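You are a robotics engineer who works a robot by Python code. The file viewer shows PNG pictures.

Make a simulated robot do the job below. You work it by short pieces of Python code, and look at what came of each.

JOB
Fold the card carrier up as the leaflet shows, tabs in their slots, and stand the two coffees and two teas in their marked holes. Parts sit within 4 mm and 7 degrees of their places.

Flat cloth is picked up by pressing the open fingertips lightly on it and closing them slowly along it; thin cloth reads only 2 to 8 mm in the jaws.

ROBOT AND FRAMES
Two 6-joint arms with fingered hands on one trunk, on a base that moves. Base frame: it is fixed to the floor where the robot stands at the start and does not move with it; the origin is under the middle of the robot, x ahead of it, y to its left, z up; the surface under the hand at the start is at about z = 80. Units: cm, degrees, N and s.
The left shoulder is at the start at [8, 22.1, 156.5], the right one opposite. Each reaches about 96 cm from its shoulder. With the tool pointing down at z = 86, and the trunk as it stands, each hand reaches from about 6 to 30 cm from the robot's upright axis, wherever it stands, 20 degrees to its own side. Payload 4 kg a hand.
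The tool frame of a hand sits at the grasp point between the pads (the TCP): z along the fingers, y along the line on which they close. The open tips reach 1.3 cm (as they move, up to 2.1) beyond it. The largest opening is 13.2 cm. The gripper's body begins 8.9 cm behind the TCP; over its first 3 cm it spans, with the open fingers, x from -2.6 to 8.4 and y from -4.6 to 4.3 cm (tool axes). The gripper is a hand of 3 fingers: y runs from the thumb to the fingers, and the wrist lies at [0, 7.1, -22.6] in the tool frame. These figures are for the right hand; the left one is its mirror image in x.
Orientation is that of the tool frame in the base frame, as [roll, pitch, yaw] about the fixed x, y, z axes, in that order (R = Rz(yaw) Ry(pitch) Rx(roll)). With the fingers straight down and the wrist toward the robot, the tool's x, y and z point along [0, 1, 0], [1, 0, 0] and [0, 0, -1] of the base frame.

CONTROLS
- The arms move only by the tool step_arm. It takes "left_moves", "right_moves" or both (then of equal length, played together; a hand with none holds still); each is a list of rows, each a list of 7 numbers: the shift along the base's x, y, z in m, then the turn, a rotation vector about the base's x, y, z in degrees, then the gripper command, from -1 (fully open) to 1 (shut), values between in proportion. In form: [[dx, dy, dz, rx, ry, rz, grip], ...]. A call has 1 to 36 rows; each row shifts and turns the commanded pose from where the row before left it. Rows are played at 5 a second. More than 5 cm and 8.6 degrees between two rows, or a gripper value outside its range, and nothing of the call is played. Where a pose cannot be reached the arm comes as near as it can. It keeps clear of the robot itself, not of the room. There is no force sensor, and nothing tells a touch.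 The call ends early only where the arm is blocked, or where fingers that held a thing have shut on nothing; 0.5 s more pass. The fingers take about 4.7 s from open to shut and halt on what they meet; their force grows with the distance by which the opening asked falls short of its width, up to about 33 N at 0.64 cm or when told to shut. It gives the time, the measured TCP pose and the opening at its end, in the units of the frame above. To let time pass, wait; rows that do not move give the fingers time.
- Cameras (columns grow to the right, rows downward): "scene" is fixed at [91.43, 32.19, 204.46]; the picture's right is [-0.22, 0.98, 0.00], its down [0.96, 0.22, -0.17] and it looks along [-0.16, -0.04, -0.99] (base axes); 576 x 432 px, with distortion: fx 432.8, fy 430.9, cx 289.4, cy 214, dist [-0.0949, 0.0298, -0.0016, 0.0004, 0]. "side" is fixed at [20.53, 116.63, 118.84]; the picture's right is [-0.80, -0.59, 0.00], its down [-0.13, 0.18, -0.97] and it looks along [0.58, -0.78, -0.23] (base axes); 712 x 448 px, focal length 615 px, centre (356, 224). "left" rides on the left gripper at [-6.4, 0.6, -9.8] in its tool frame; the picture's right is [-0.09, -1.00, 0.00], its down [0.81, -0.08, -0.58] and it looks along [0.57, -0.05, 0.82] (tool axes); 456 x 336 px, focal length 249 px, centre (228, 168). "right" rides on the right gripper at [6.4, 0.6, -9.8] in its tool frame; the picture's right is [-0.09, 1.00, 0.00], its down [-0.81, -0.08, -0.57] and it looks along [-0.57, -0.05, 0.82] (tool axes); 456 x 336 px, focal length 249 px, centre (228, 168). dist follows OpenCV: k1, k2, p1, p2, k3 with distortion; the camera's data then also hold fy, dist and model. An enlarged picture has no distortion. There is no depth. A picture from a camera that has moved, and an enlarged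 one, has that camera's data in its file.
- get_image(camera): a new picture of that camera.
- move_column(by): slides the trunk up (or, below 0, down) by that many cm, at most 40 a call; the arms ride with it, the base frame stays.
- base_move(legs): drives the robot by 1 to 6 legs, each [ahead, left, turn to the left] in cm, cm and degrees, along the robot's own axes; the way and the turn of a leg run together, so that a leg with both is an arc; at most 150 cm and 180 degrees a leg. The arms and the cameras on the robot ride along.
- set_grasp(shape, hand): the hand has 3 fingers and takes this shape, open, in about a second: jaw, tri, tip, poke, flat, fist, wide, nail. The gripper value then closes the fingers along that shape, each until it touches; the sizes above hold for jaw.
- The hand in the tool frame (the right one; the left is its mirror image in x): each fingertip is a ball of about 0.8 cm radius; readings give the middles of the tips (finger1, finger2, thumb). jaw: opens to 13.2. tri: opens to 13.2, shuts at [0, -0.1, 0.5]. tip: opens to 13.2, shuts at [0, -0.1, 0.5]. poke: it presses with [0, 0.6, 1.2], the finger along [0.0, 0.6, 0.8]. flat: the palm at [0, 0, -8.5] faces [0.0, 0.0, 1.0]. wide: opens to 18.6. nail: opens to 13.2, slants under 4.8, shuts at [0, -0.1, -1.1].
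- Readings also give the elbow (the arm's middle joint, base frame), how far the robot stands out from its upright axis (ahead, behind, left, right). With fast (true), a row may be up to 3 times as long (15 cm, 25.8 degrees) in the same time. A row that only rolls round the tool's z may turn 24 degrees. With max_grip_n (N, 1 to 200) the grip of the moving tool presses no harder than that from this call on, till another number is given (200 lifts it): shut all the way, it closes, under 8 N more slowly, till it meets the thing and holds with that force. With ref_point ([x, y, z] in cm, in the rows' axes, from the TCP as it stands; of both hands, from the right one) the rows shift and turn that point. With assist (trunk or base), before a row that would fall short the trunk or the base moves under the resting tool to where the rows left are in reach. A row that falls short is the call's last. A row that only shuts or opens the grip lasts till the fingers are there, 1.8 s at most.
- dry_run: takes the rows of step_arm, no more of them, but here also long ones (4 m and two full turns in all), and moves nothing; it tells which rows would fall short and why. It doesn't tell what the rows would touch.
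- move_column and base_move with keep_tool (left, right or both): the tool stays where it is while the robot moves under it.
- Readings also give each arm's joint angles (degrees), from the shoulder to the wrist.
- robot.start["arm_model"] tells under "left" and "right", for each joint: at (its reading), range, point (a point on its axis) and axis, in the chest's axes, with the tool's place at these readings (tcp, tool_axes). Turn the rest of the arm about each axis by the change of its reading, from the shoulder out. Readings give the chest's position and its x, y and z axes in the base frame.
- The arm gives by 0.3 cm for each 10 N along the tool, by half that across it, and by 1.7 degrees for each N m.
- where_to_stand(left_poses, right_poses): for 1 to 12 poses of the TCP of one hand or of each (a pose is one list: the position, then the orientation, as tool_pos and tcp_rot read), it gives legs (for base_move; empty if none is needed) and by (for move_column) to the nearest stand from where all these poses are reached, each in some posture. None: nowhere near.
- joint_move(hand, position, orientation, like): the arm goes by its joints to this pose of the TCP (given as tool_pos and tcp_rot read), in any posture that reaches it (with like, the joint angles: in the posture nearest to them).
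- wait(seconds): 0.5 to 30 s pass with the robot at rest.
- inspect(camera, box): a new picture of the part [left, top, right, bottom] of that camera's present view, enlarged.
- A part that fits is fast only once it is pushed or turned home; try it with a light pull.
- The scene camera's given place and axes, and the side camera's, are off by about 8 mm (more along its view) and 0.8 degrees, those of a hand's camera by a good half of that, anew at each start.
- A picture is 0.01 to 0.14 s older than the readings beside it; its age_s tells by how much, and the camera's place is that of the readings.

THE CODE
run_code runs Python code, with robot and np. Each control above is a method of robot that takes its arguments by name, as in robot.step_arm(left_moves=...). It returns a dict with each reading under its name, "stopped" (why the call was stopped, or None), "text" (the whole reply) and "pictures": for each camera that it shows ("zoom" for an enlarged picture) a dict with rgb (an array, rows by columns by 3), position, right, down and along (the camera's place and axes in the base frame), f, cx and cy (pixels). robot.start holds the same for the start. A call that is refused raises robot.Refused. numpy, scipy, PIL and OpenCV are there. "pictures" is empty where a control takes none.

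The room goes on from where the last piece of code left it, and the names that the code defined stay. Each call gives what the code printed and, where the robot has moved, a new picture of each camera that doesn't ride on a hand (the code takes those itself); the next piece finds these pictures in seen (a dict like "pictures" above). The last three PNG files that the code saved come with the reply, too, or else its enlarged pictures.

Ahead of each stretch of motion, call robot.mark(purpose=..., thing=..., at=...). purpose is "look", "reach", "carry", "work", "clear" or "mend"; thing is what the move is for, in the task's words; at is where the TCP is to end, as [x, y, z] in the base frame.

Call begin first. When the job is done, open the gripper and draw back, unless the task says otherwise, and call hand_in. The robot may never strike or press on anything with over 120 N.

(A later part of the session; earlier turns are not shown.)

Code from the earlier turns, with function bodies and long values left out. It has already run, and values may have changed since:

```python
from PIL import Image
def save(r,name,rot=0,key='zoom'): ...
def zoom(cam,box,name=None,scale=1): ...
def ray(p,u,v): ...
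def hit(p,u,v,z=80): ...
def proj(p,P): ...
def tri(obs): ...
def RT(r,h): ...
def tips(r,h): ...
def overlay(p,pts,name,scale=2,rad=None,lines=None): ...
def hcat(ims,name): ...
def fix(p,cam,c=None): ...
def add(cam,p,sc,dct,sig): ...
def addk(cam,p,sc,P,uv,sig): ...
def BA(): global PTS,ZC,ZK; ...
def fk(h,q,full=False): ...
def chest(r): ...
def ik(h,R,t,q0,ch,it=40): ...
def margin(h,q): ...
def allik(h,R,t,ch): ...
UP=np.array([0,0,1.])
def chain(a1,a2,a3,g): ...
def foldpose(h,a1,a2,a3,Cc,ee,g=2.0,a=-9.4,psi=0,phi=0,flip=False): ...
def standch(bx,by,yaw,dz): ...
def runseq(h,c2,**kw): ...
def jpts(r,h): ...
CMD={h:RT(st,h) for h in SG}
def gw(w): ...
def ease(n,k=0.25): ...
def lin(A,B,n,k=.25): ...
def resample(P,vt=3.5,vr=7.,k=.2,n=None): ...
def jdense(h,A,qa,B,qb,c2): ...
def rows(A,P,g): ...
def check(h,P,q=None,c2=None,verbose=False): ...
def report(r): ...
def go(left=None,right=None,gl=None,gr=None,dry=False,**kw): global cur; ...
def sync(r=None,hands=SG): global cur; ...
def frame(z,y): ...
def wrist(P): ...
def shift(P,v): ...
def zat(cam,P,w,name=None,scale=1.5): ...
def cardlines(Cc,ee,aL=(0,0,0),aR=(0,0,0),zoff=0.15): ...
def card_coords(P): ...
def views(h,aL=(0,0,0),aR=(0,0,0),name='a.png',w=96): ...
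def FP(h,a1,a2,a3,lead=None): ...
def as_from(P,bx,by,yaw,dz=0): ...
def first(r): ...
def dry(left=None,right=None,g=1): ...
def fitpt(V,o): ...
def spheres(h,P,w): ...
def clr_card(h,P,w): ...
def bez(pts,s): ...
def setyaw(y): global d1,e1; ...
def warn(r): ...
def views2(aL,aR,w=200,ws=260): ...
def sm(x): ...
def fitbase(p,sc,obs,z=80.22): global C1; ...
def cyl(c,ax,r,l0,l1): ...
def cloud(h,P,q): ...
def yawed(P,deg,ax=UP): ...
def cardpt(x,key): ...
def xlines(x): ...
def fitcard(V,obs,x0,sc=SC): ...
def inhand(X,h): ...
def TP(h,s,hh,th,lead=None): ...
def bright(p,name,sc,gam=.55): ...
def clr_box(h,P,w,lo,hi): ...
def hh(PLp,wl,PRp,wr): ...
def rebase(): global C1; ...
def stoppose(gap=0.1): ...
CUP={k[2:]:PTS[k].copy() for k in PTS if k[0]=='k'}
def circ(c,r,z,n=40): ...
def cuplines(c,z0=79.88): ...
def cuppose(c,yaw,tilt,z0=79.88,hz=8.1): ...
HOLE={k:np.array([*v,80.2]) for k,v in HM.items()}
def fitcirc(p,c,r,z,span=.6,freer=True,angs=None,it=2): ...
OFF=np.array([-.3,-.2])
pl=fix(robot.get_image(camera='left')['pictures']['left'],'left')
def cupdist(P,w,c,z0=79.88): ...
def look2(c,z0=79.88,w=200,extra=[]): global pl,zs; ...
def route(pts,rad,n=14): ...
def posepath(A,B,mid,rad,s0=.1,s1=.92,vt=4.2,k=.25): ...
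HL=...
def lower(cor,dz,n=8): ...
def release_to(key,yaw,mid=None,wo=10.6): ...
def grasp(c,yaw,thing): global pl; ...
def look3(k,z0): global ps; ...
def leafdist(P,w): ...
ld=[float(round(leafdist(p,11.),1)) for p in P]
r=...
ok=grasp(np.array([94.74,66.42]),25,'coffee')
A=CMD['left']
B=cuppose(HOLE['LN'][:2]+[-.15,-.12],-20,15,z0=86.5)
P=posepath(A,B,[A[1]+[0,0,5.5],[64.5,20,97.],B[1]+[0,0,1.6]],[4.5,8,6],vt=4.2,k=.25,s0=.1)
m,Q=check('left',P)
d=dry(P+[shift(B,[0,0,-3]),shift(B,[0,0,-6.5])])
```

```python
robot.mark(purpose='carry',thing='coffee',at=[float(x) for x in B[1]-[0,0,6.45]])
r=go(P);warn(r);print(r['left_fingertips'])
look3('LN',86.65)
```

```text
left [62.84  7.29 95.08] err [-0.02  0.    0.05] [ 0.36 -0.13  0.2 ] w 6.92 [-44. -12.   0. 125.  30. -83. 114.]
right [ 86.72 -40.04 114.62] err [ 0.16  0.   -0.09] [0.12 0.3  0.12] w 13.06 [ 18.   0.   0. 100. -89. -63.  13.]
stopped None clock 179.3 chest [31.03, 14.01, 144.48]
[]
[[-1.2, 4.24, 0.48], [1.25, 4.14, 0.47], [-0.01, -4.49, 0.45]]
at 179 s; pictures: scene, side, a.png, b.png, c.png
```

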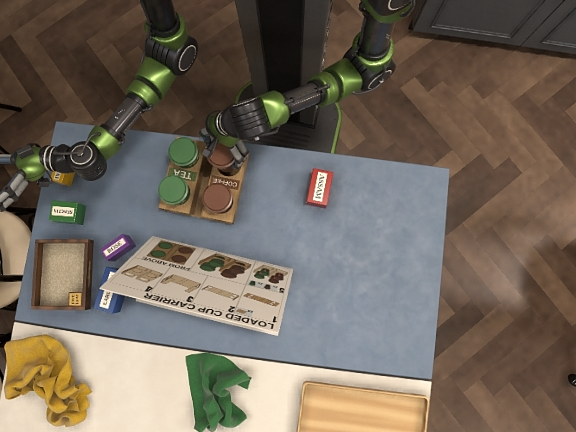

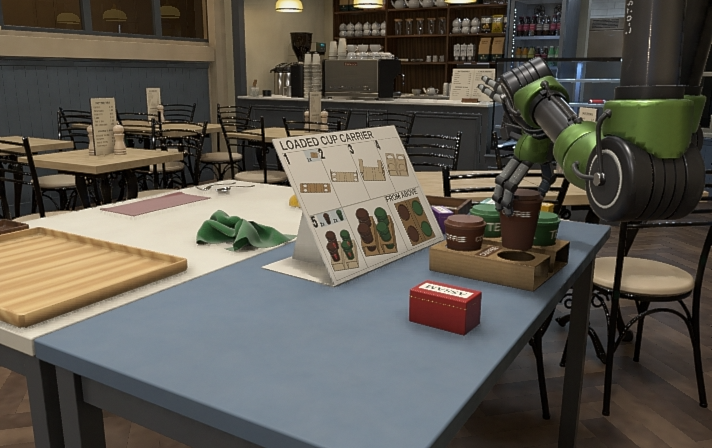

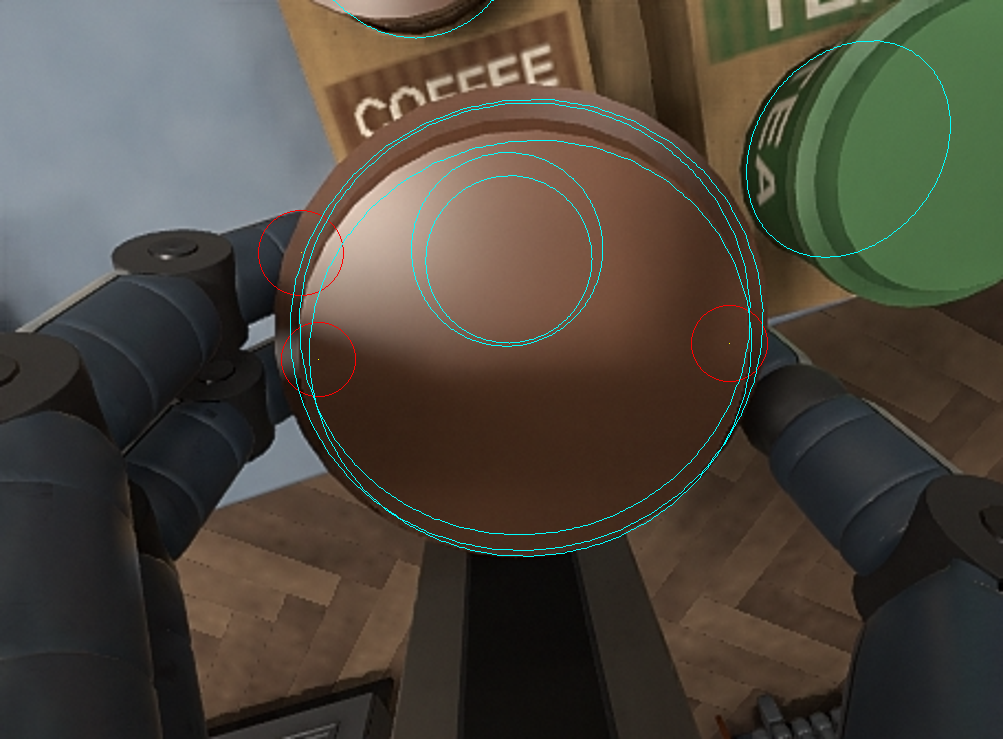

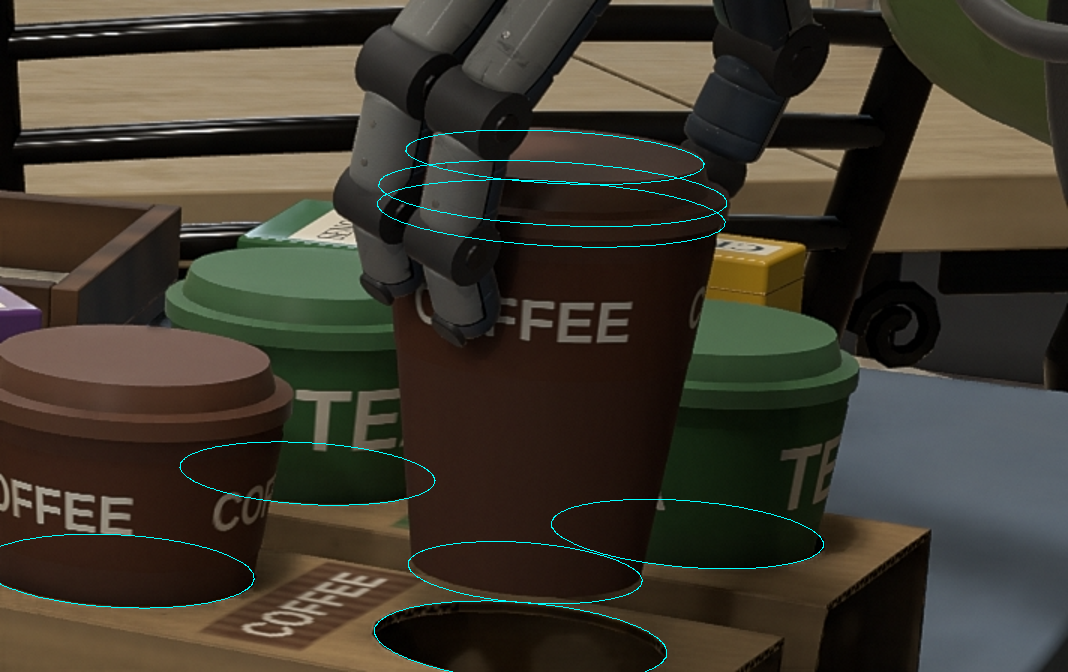

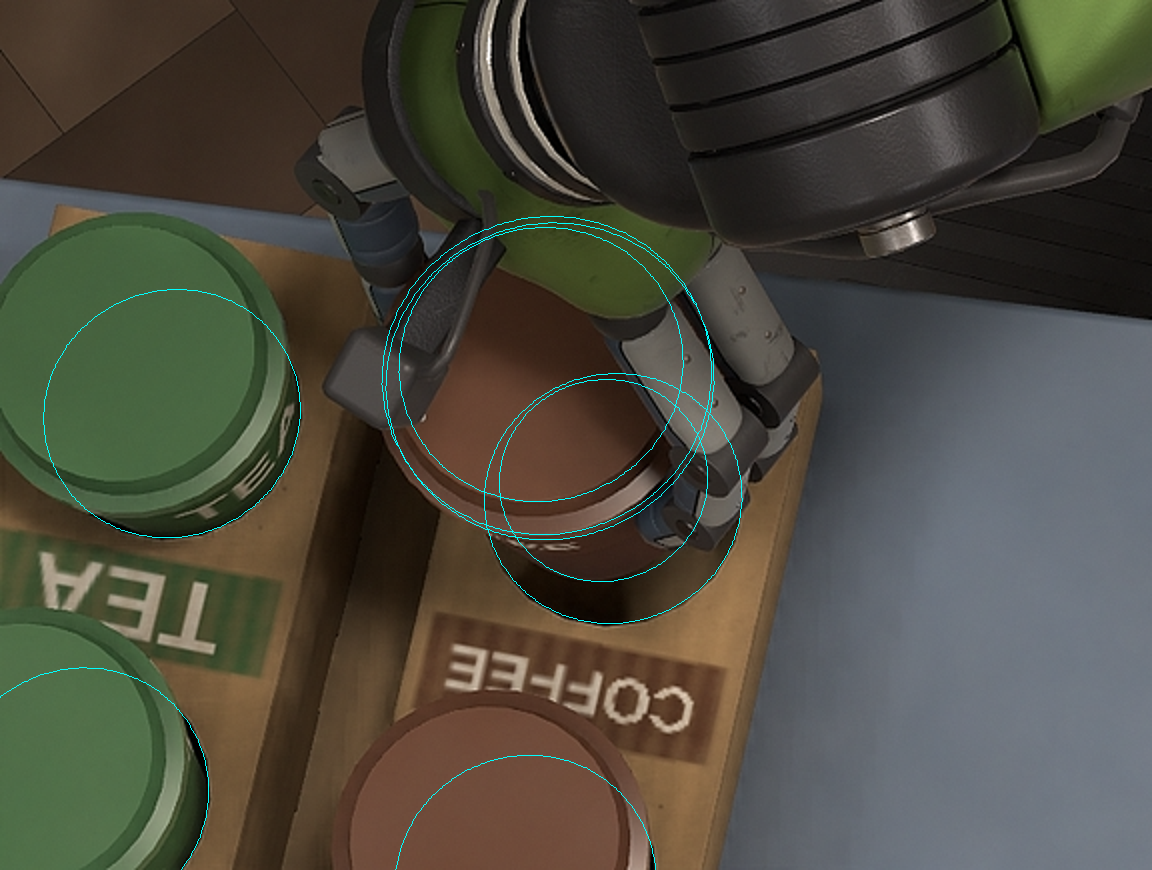

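```python
P=lower([0,.02],6.55)
robot.mark(purpose='carry',thing='coffee',at=[float(x) for x in P[-1][1]])
r=go(P);warn(r);print(r['left_fingertips'])
look3('LN',80.2)
A=CMD['left'];B=(cuppose([0,0],-12,22)[0],np.array([68,30,104.]))
P=posepath(A,B,[A[1]+[0,0,11]],[6],s0=.25,vt=4.5,k=.3)
m,Q=check('left',P);d=dry(P,g=-1);print(len(P),m,d,Q.min(0).round())
for k in ('LN','RN','LF'): print(k,[float(round(cupdist(p,10.4,HOLE[k][:2]+[-.1,-.07],80.2),1)) for p in [A]+P[:9]])
```

```text
left [62.86  7.36 88.55] err [-0.    0.05  0.07] [ 0.36 -0.13  0.2 ] w 6.92 [-44. -14.   0. 116.  31. -73. 108.]
right [ 86.71 -40.03 114.63] err [ 0.15  0.01 -0.08] [0.12 0.3  0.12] w 13.06 [ 18.   0.   0. 100. -89. -63.  13.]
stopped None clock 181.4 chest [31.02, 14.02, 144.49]
[]
[[-1.2, 4.24, 0.48], [1.25, 4.14, 0.47], [-0.01, -4.49, 0.45]]
11 2.894345310337144 ['every row is in reach'] [ -43.  -20.    0.  117.   31. -112.   88.]
LN [0.7, 1.0, 1.4, 3.8, 6.6, 8.3, 9.1, 10.3, 12.4, 15.0]
RN [2.4, 2.2, 2.6, 4.8, 8.3, 11.6, 14.6, 18.0, 21.4, 24.6]
LF [4.4, 4.3, 4.6, 6.4, 9.3, 11.5, 11.6, 12.5, 14.0, 16.0]
at 181 s; pictures: scene, side, a.png, b.png, c.png
```

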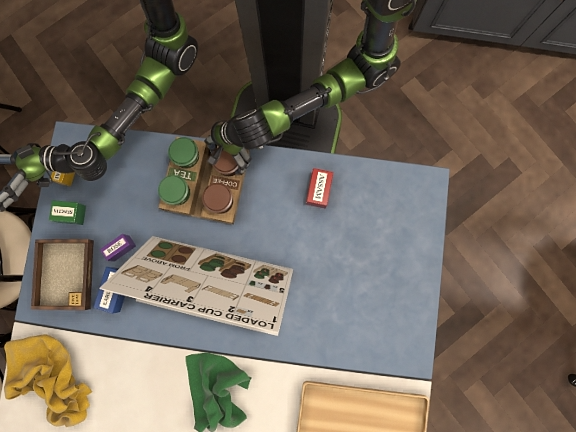

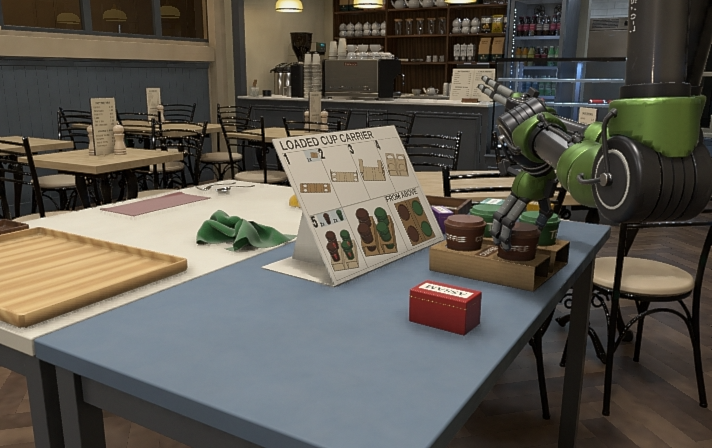

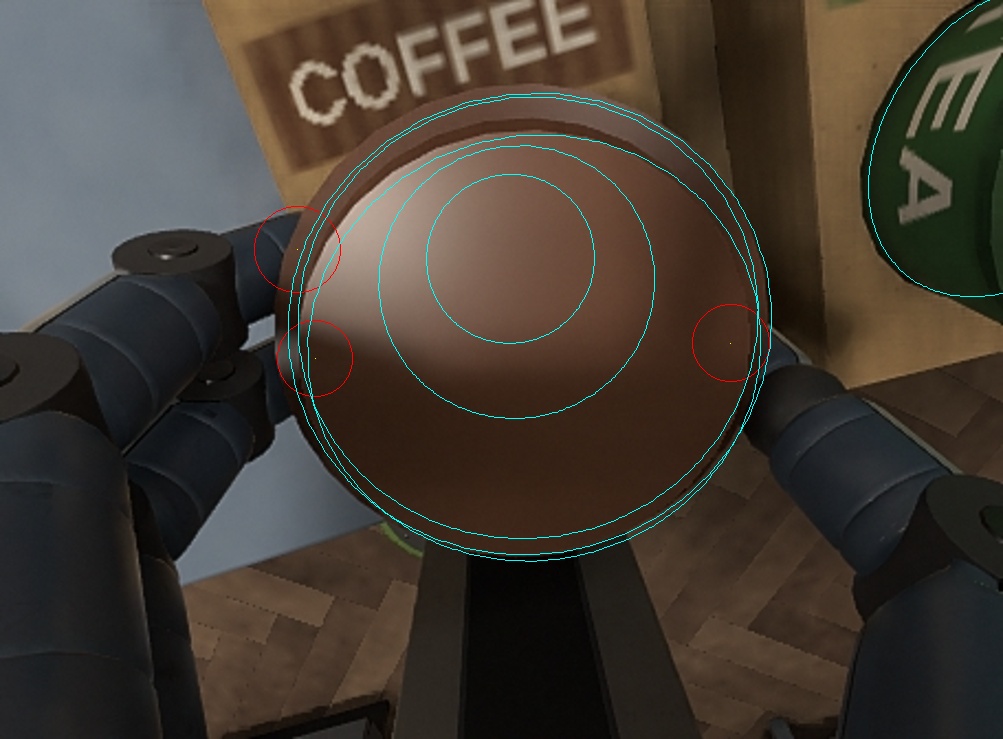

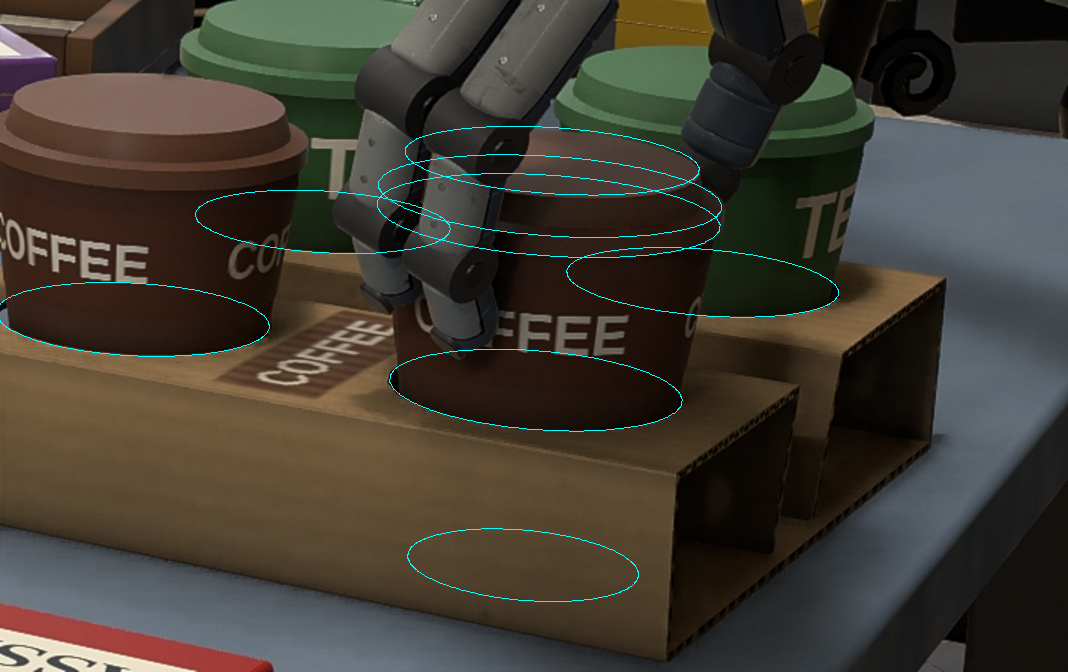

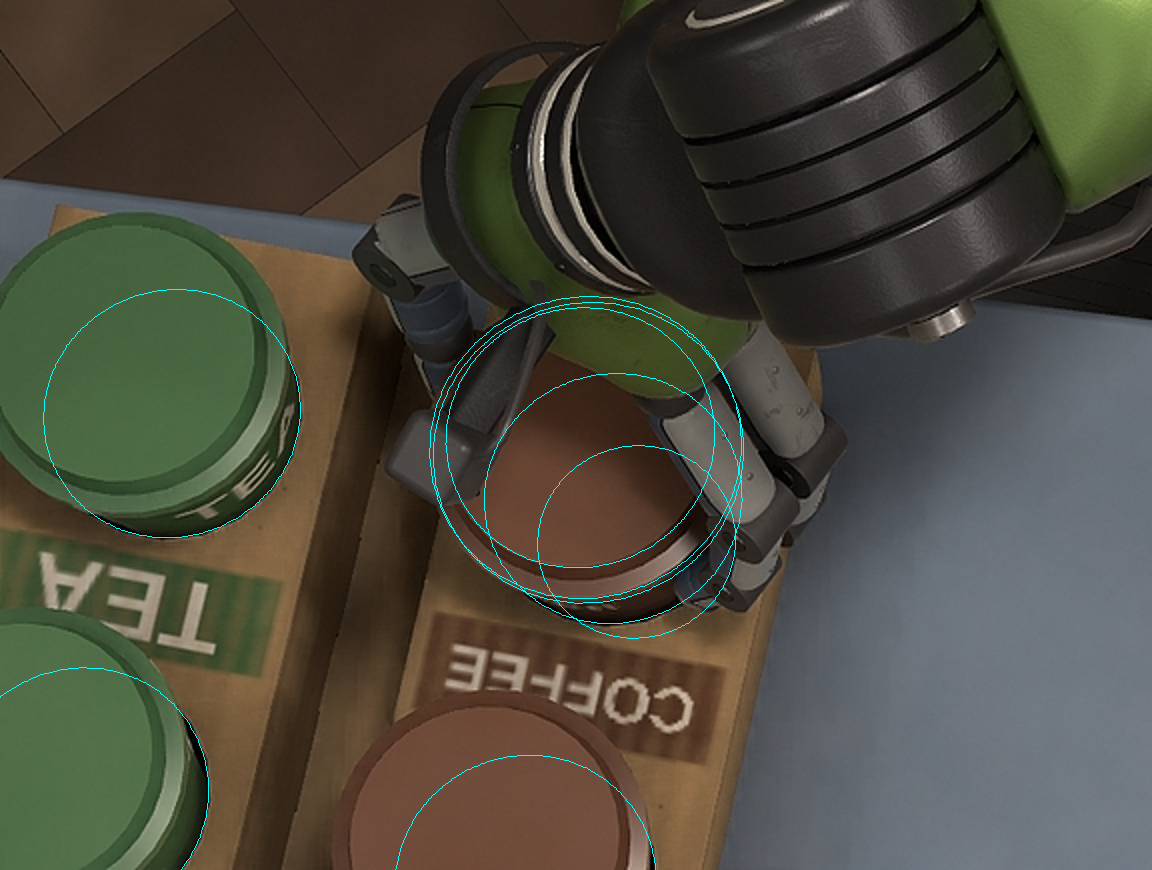

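```python
robot.mark(purpose='clear',thing='coffee',at=[float(x) for x in P[-1][1]])
r=go([CMD['left']],gl=gw(10.4));warn(r)
if r['left_gripper_width']>9.9:
    r=go(P,gl=[gw(10.4)]*4+[-1]*(len(P)-4));warn(r)
ps=fix(zat('scene',[68.7,1.3,86],130),'scene');overlay(ps,None,'a.png',2.2)
zs=fix(zat('side',[68.7,1.3,85],170),'side');overlay(zs,None,'b.png',2,lines=[cuplines(HOLE[k],80.2)[3] for k in HOLE])
z2=fix(zat('side',[58,1,82],80),'side');bright(z2,'c.png',1.6,.6)
for k in HOLE:
    c,rr,n=fitcirc(ps,HOLE[k],3.55,90.8,span=.2);print(k,(c-HOLE[k][:2]).round(2),round(rr,2),n)
```

```text
left [62.88  7.35 88.39] err [ 0.02  0.04 -0.09] [ 0.36 -0.13  0.2 ] w 10.42 [-44. -14.   0. 116.  31. -73. 108.]
right [ 86.71 -40.03 114.62] err [ 0.15  0.01 -0.09] [0.12 0.3  0.12] w 13.06 [ 18.   0.   0. 100. -89. -63.  13.]
stopped None clock 182.7 chest [31.0, 14.02, 144.49]
[]
left [ 68.2   30.19 104.02] err [0.2  0.19 0.02] [-0.07  0.12 -0.04] w 13.21 [   7.  -17.    0.  144.   49. -112.   88.]
right [ 86.7  -40.   114.65] err [ 0.14  0.04 -0.06] [-0.04  0.   -0.01] w 13.06 [ 18.   0.   0. 100. -89. -63.  13.]
stopped None clock 185.5 chest [30.99, 14.06, 144.49]
[]
RN [0.03 0.02] 3.64 68
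RF [0.16 0.03] 3.52 87
LN [ 0.06 -0.12] 3.52 90
LF [0.06 0.04] 3.65 84
at 186 s; pictures: scene, side, a.png, b.png, c.png
```

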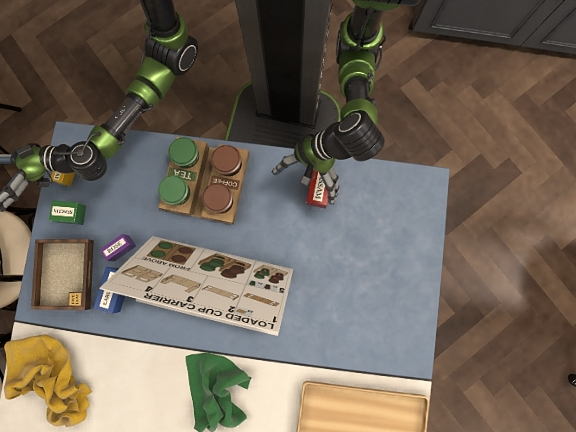

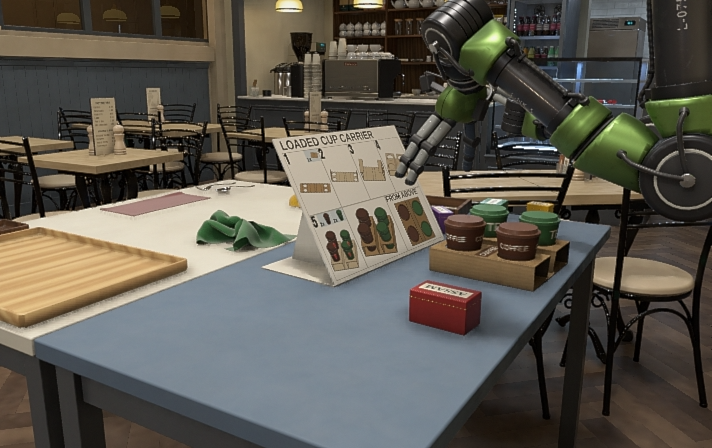

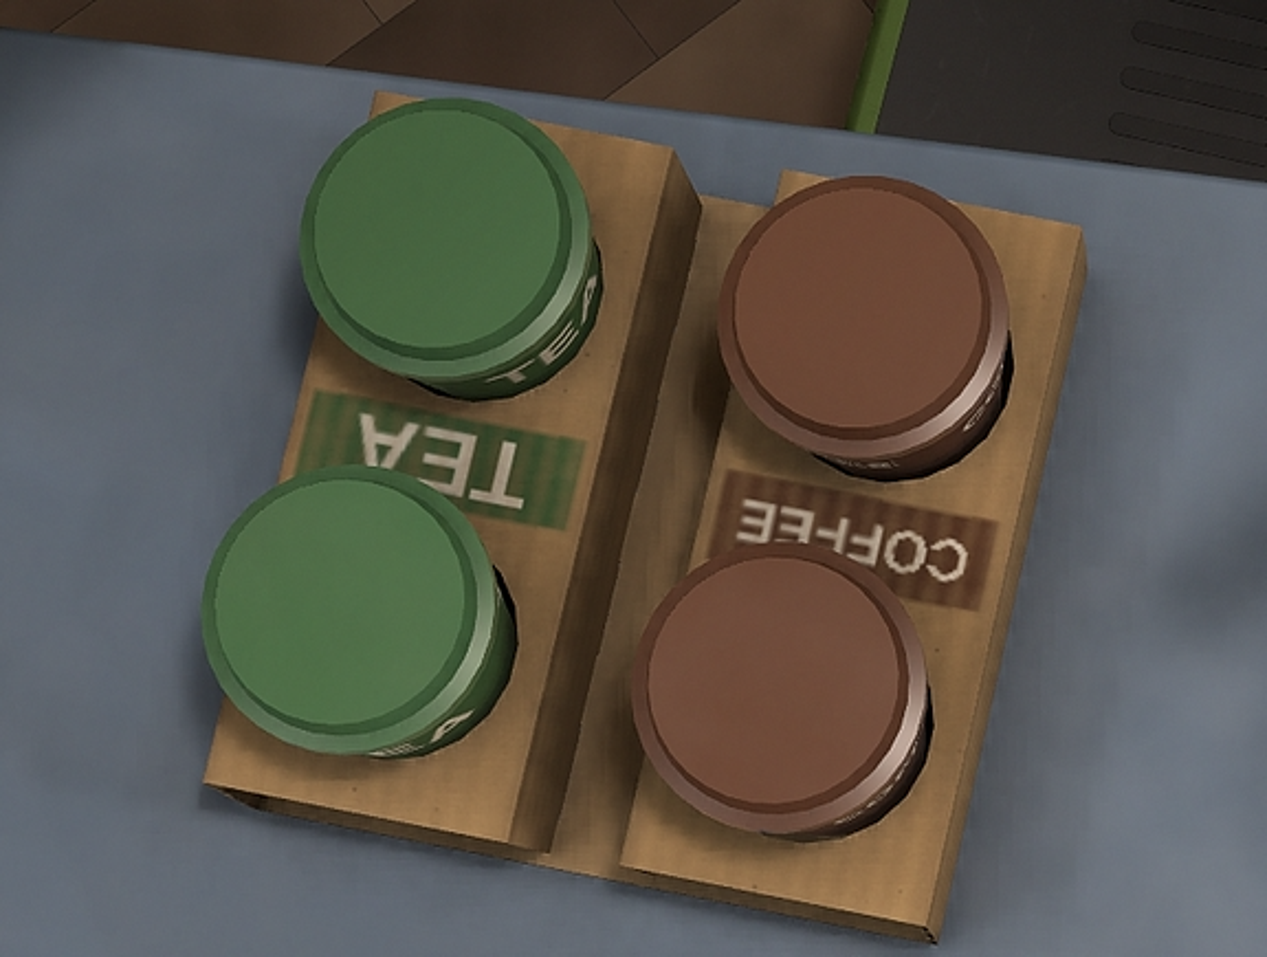

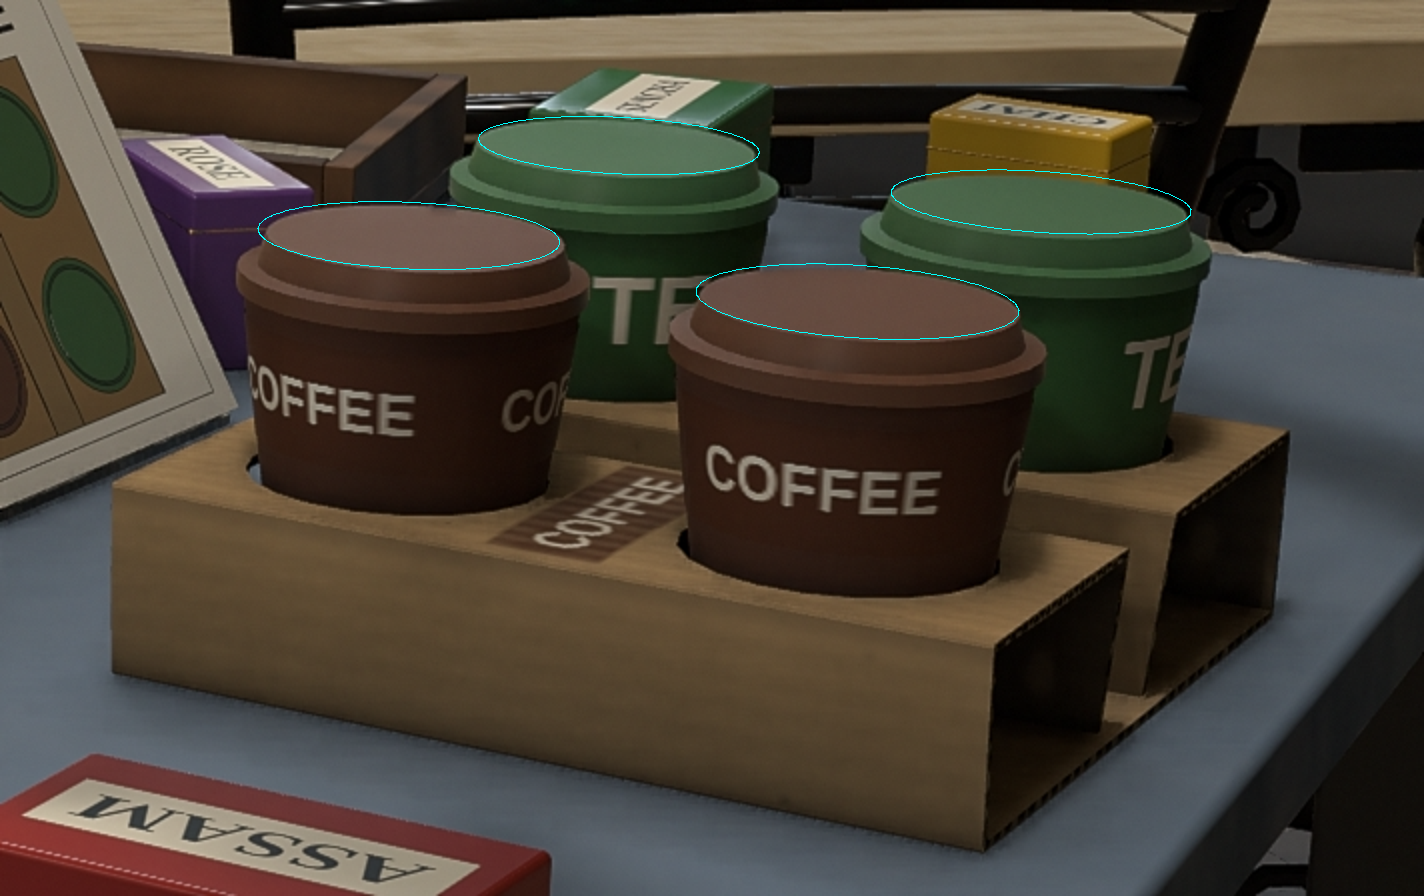

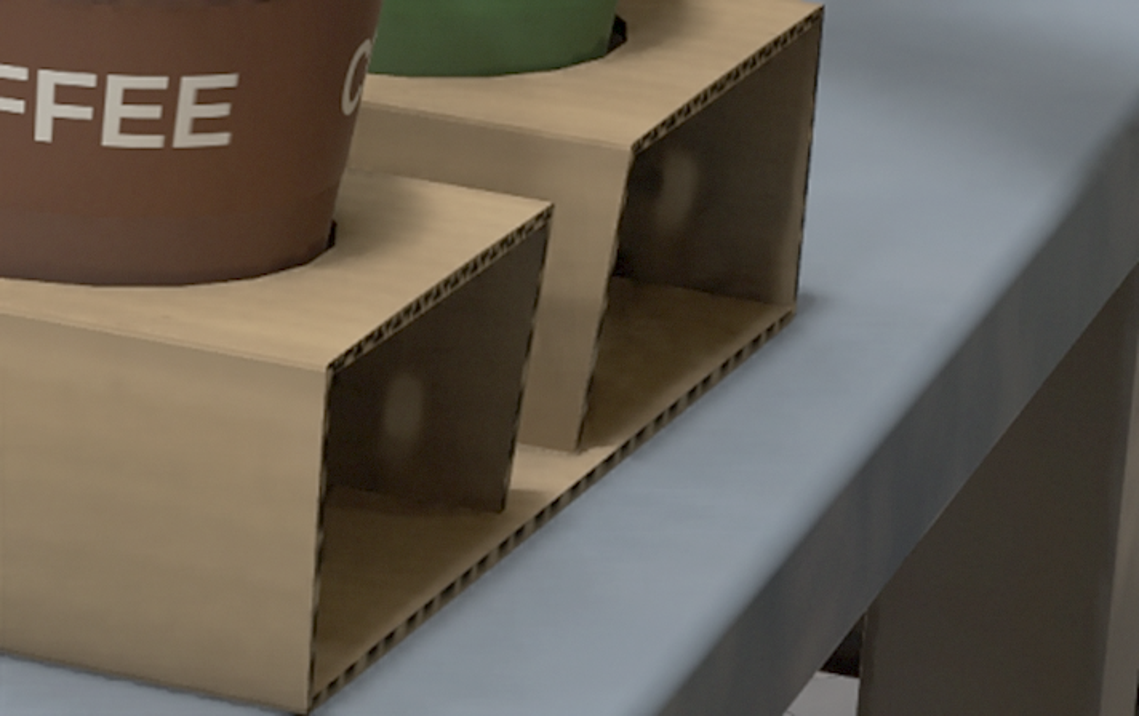

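```python
e=(HOLE['RF']+HOLE['LF']-HOLE['RN']-HOLE['LN']);e/=np.linalg.norm(e);dd=np.cross(UP,e);Cm=np.mean(list(HOLE.values()),0)
def onplane(p,u,v,a):
    o,d=ray(p,u,v);t=(a-(o-Cm)@e)/(d@e);X=o+d*t;return np.array([(X-Cm)@dd,X[2]])
tn=[hit(ps,u/2.2,v/2.2,84.85) for u,v in [(375,92),(672,148),(783,171),(1081,226)]];an=np.mean([(x-Cm)@e for x in tn]);print(an,[round((x-Cm)@dd,2) for x in tn])
tf=[hit(ps,u/2.2,v/2.2,84.85) for u,v in [(204,783),(508,846),(621,866),(927,925)]];af=np.mean([(x-Cm)@e for x in tf]);print(af,[round((x-Cm)@dd,2) for x in tf])
for n,(u,v,zz) in dict(Rob=(262,812,80.0),Rib=(550,853,80.2),Rib_near=(701,204,80.2),Lob=(937,943,80.0),Lob_near=(1087,268,80.)).items():
    x=hit(ps,u/2.2,v/2.2,zz)-Cm;print(n,round(x@e,2),round(x@dd,2))
for n,(u,v) in dict(Lob=(312,708),Lot=(330,368),Lit=(552,205),Lib=(504,513),Rib=(580,450),Rit=(633,150),Rot=(822,8),Rob=(794,315)).items(): print(n,onplane(z2,u/1.6,v/1.6,an).round(2))
zf=fix(zat('scene',Cm+e*11.5+[0,0,2],90),'scene');bright(zf,'b.png',2.5,.55)
a=Image.fromarray(robot.start['pictures']['scene']['rgb']);b=Image.fromarray(robot.get_image(camera='scene')['pictures']['scene']['rgb'])
Image.blend(a,b,.5).resize((1152,864),Image.BICUBIC).save('a.png')
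```

```text
-10.730159616369901 [np.float64(-10.87), np.float64(-1.69), np.float64(1.74), np.float64(10.88)]
10.811053465587866 [np.float64(-10.82), np.float64(-1.63), np.float64(1.76), np.float64(10.91)]
Rob 10.8 -10.54
Rib 10.34 -1.57
Rib_near -10.49 -1.65
Lob 10.73 10.53
Lob_near -10.86 10.56
Lob [10.31 79.94]
Lot [10.67 84.7 ]
Lit [ 1.64 84.7 ]
Lib [ 2.65 80.52]
Rib [-0.67 80.54]
Rit [-1.97 84.63]
Rot [-11.06  84.68]
Rob [-11.07  79.88]
at 186 s; pictures: b.png, a.png
```

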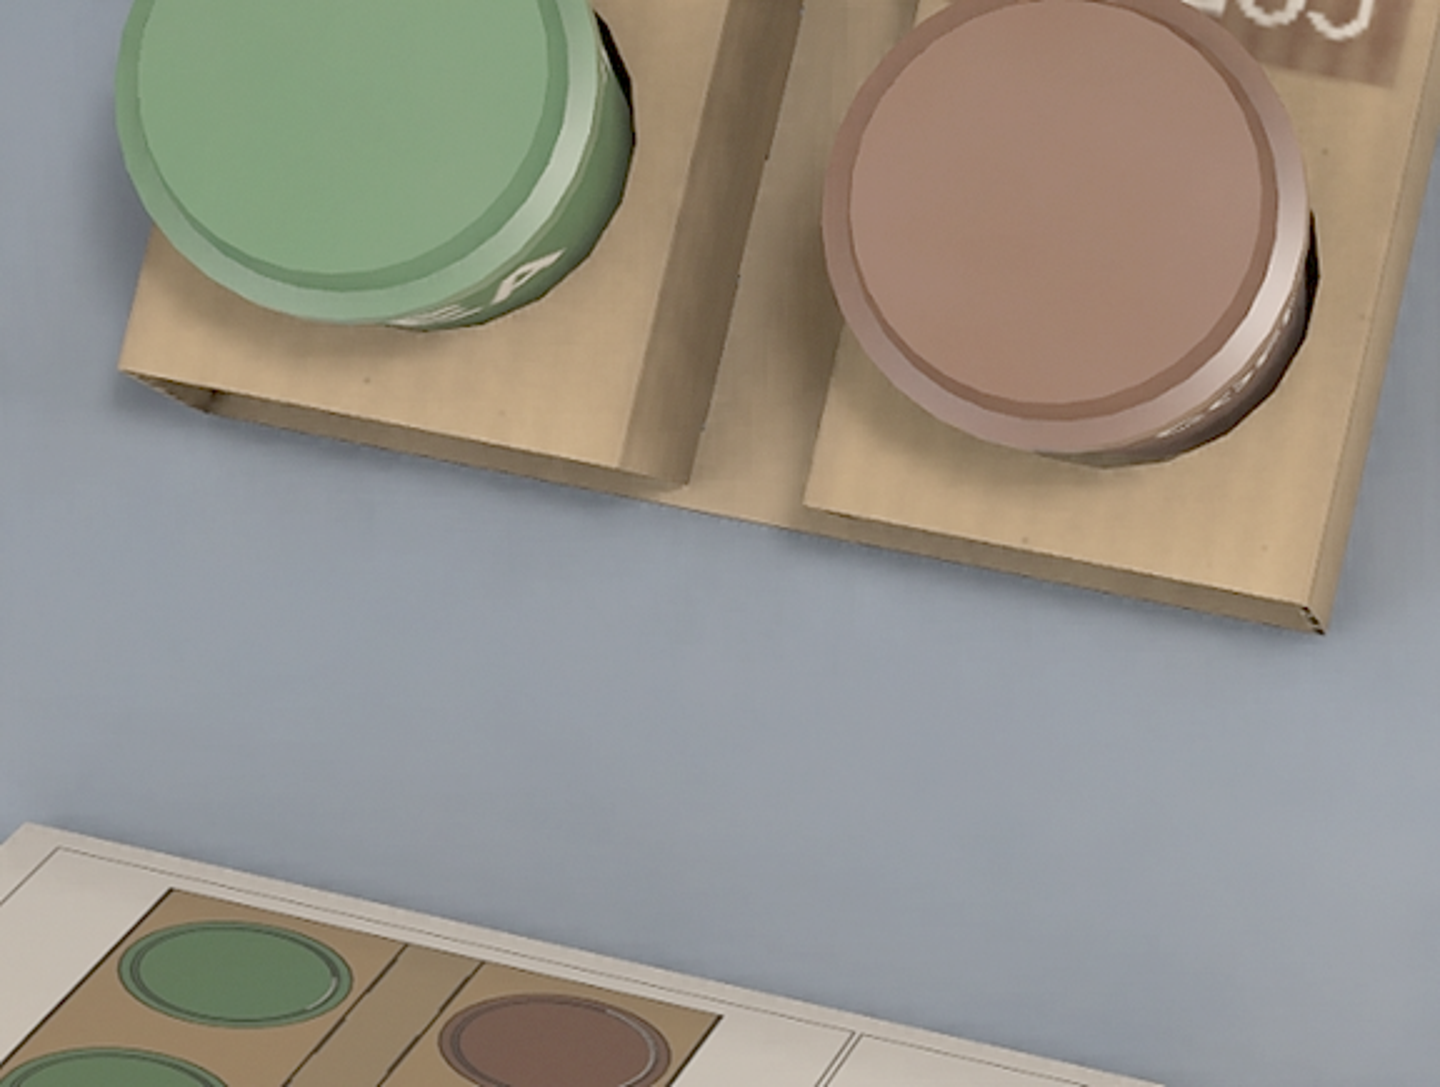

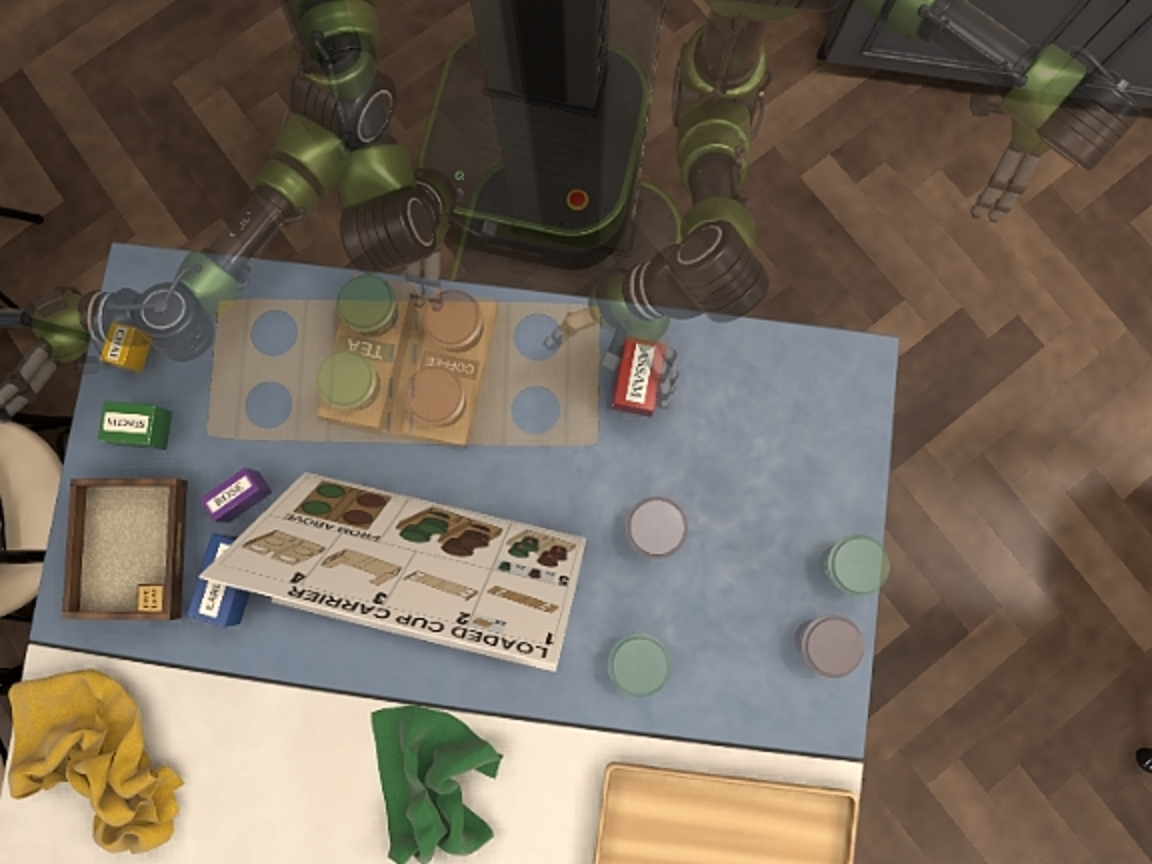

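Request:
hand_in()

```text
Handed in.
```

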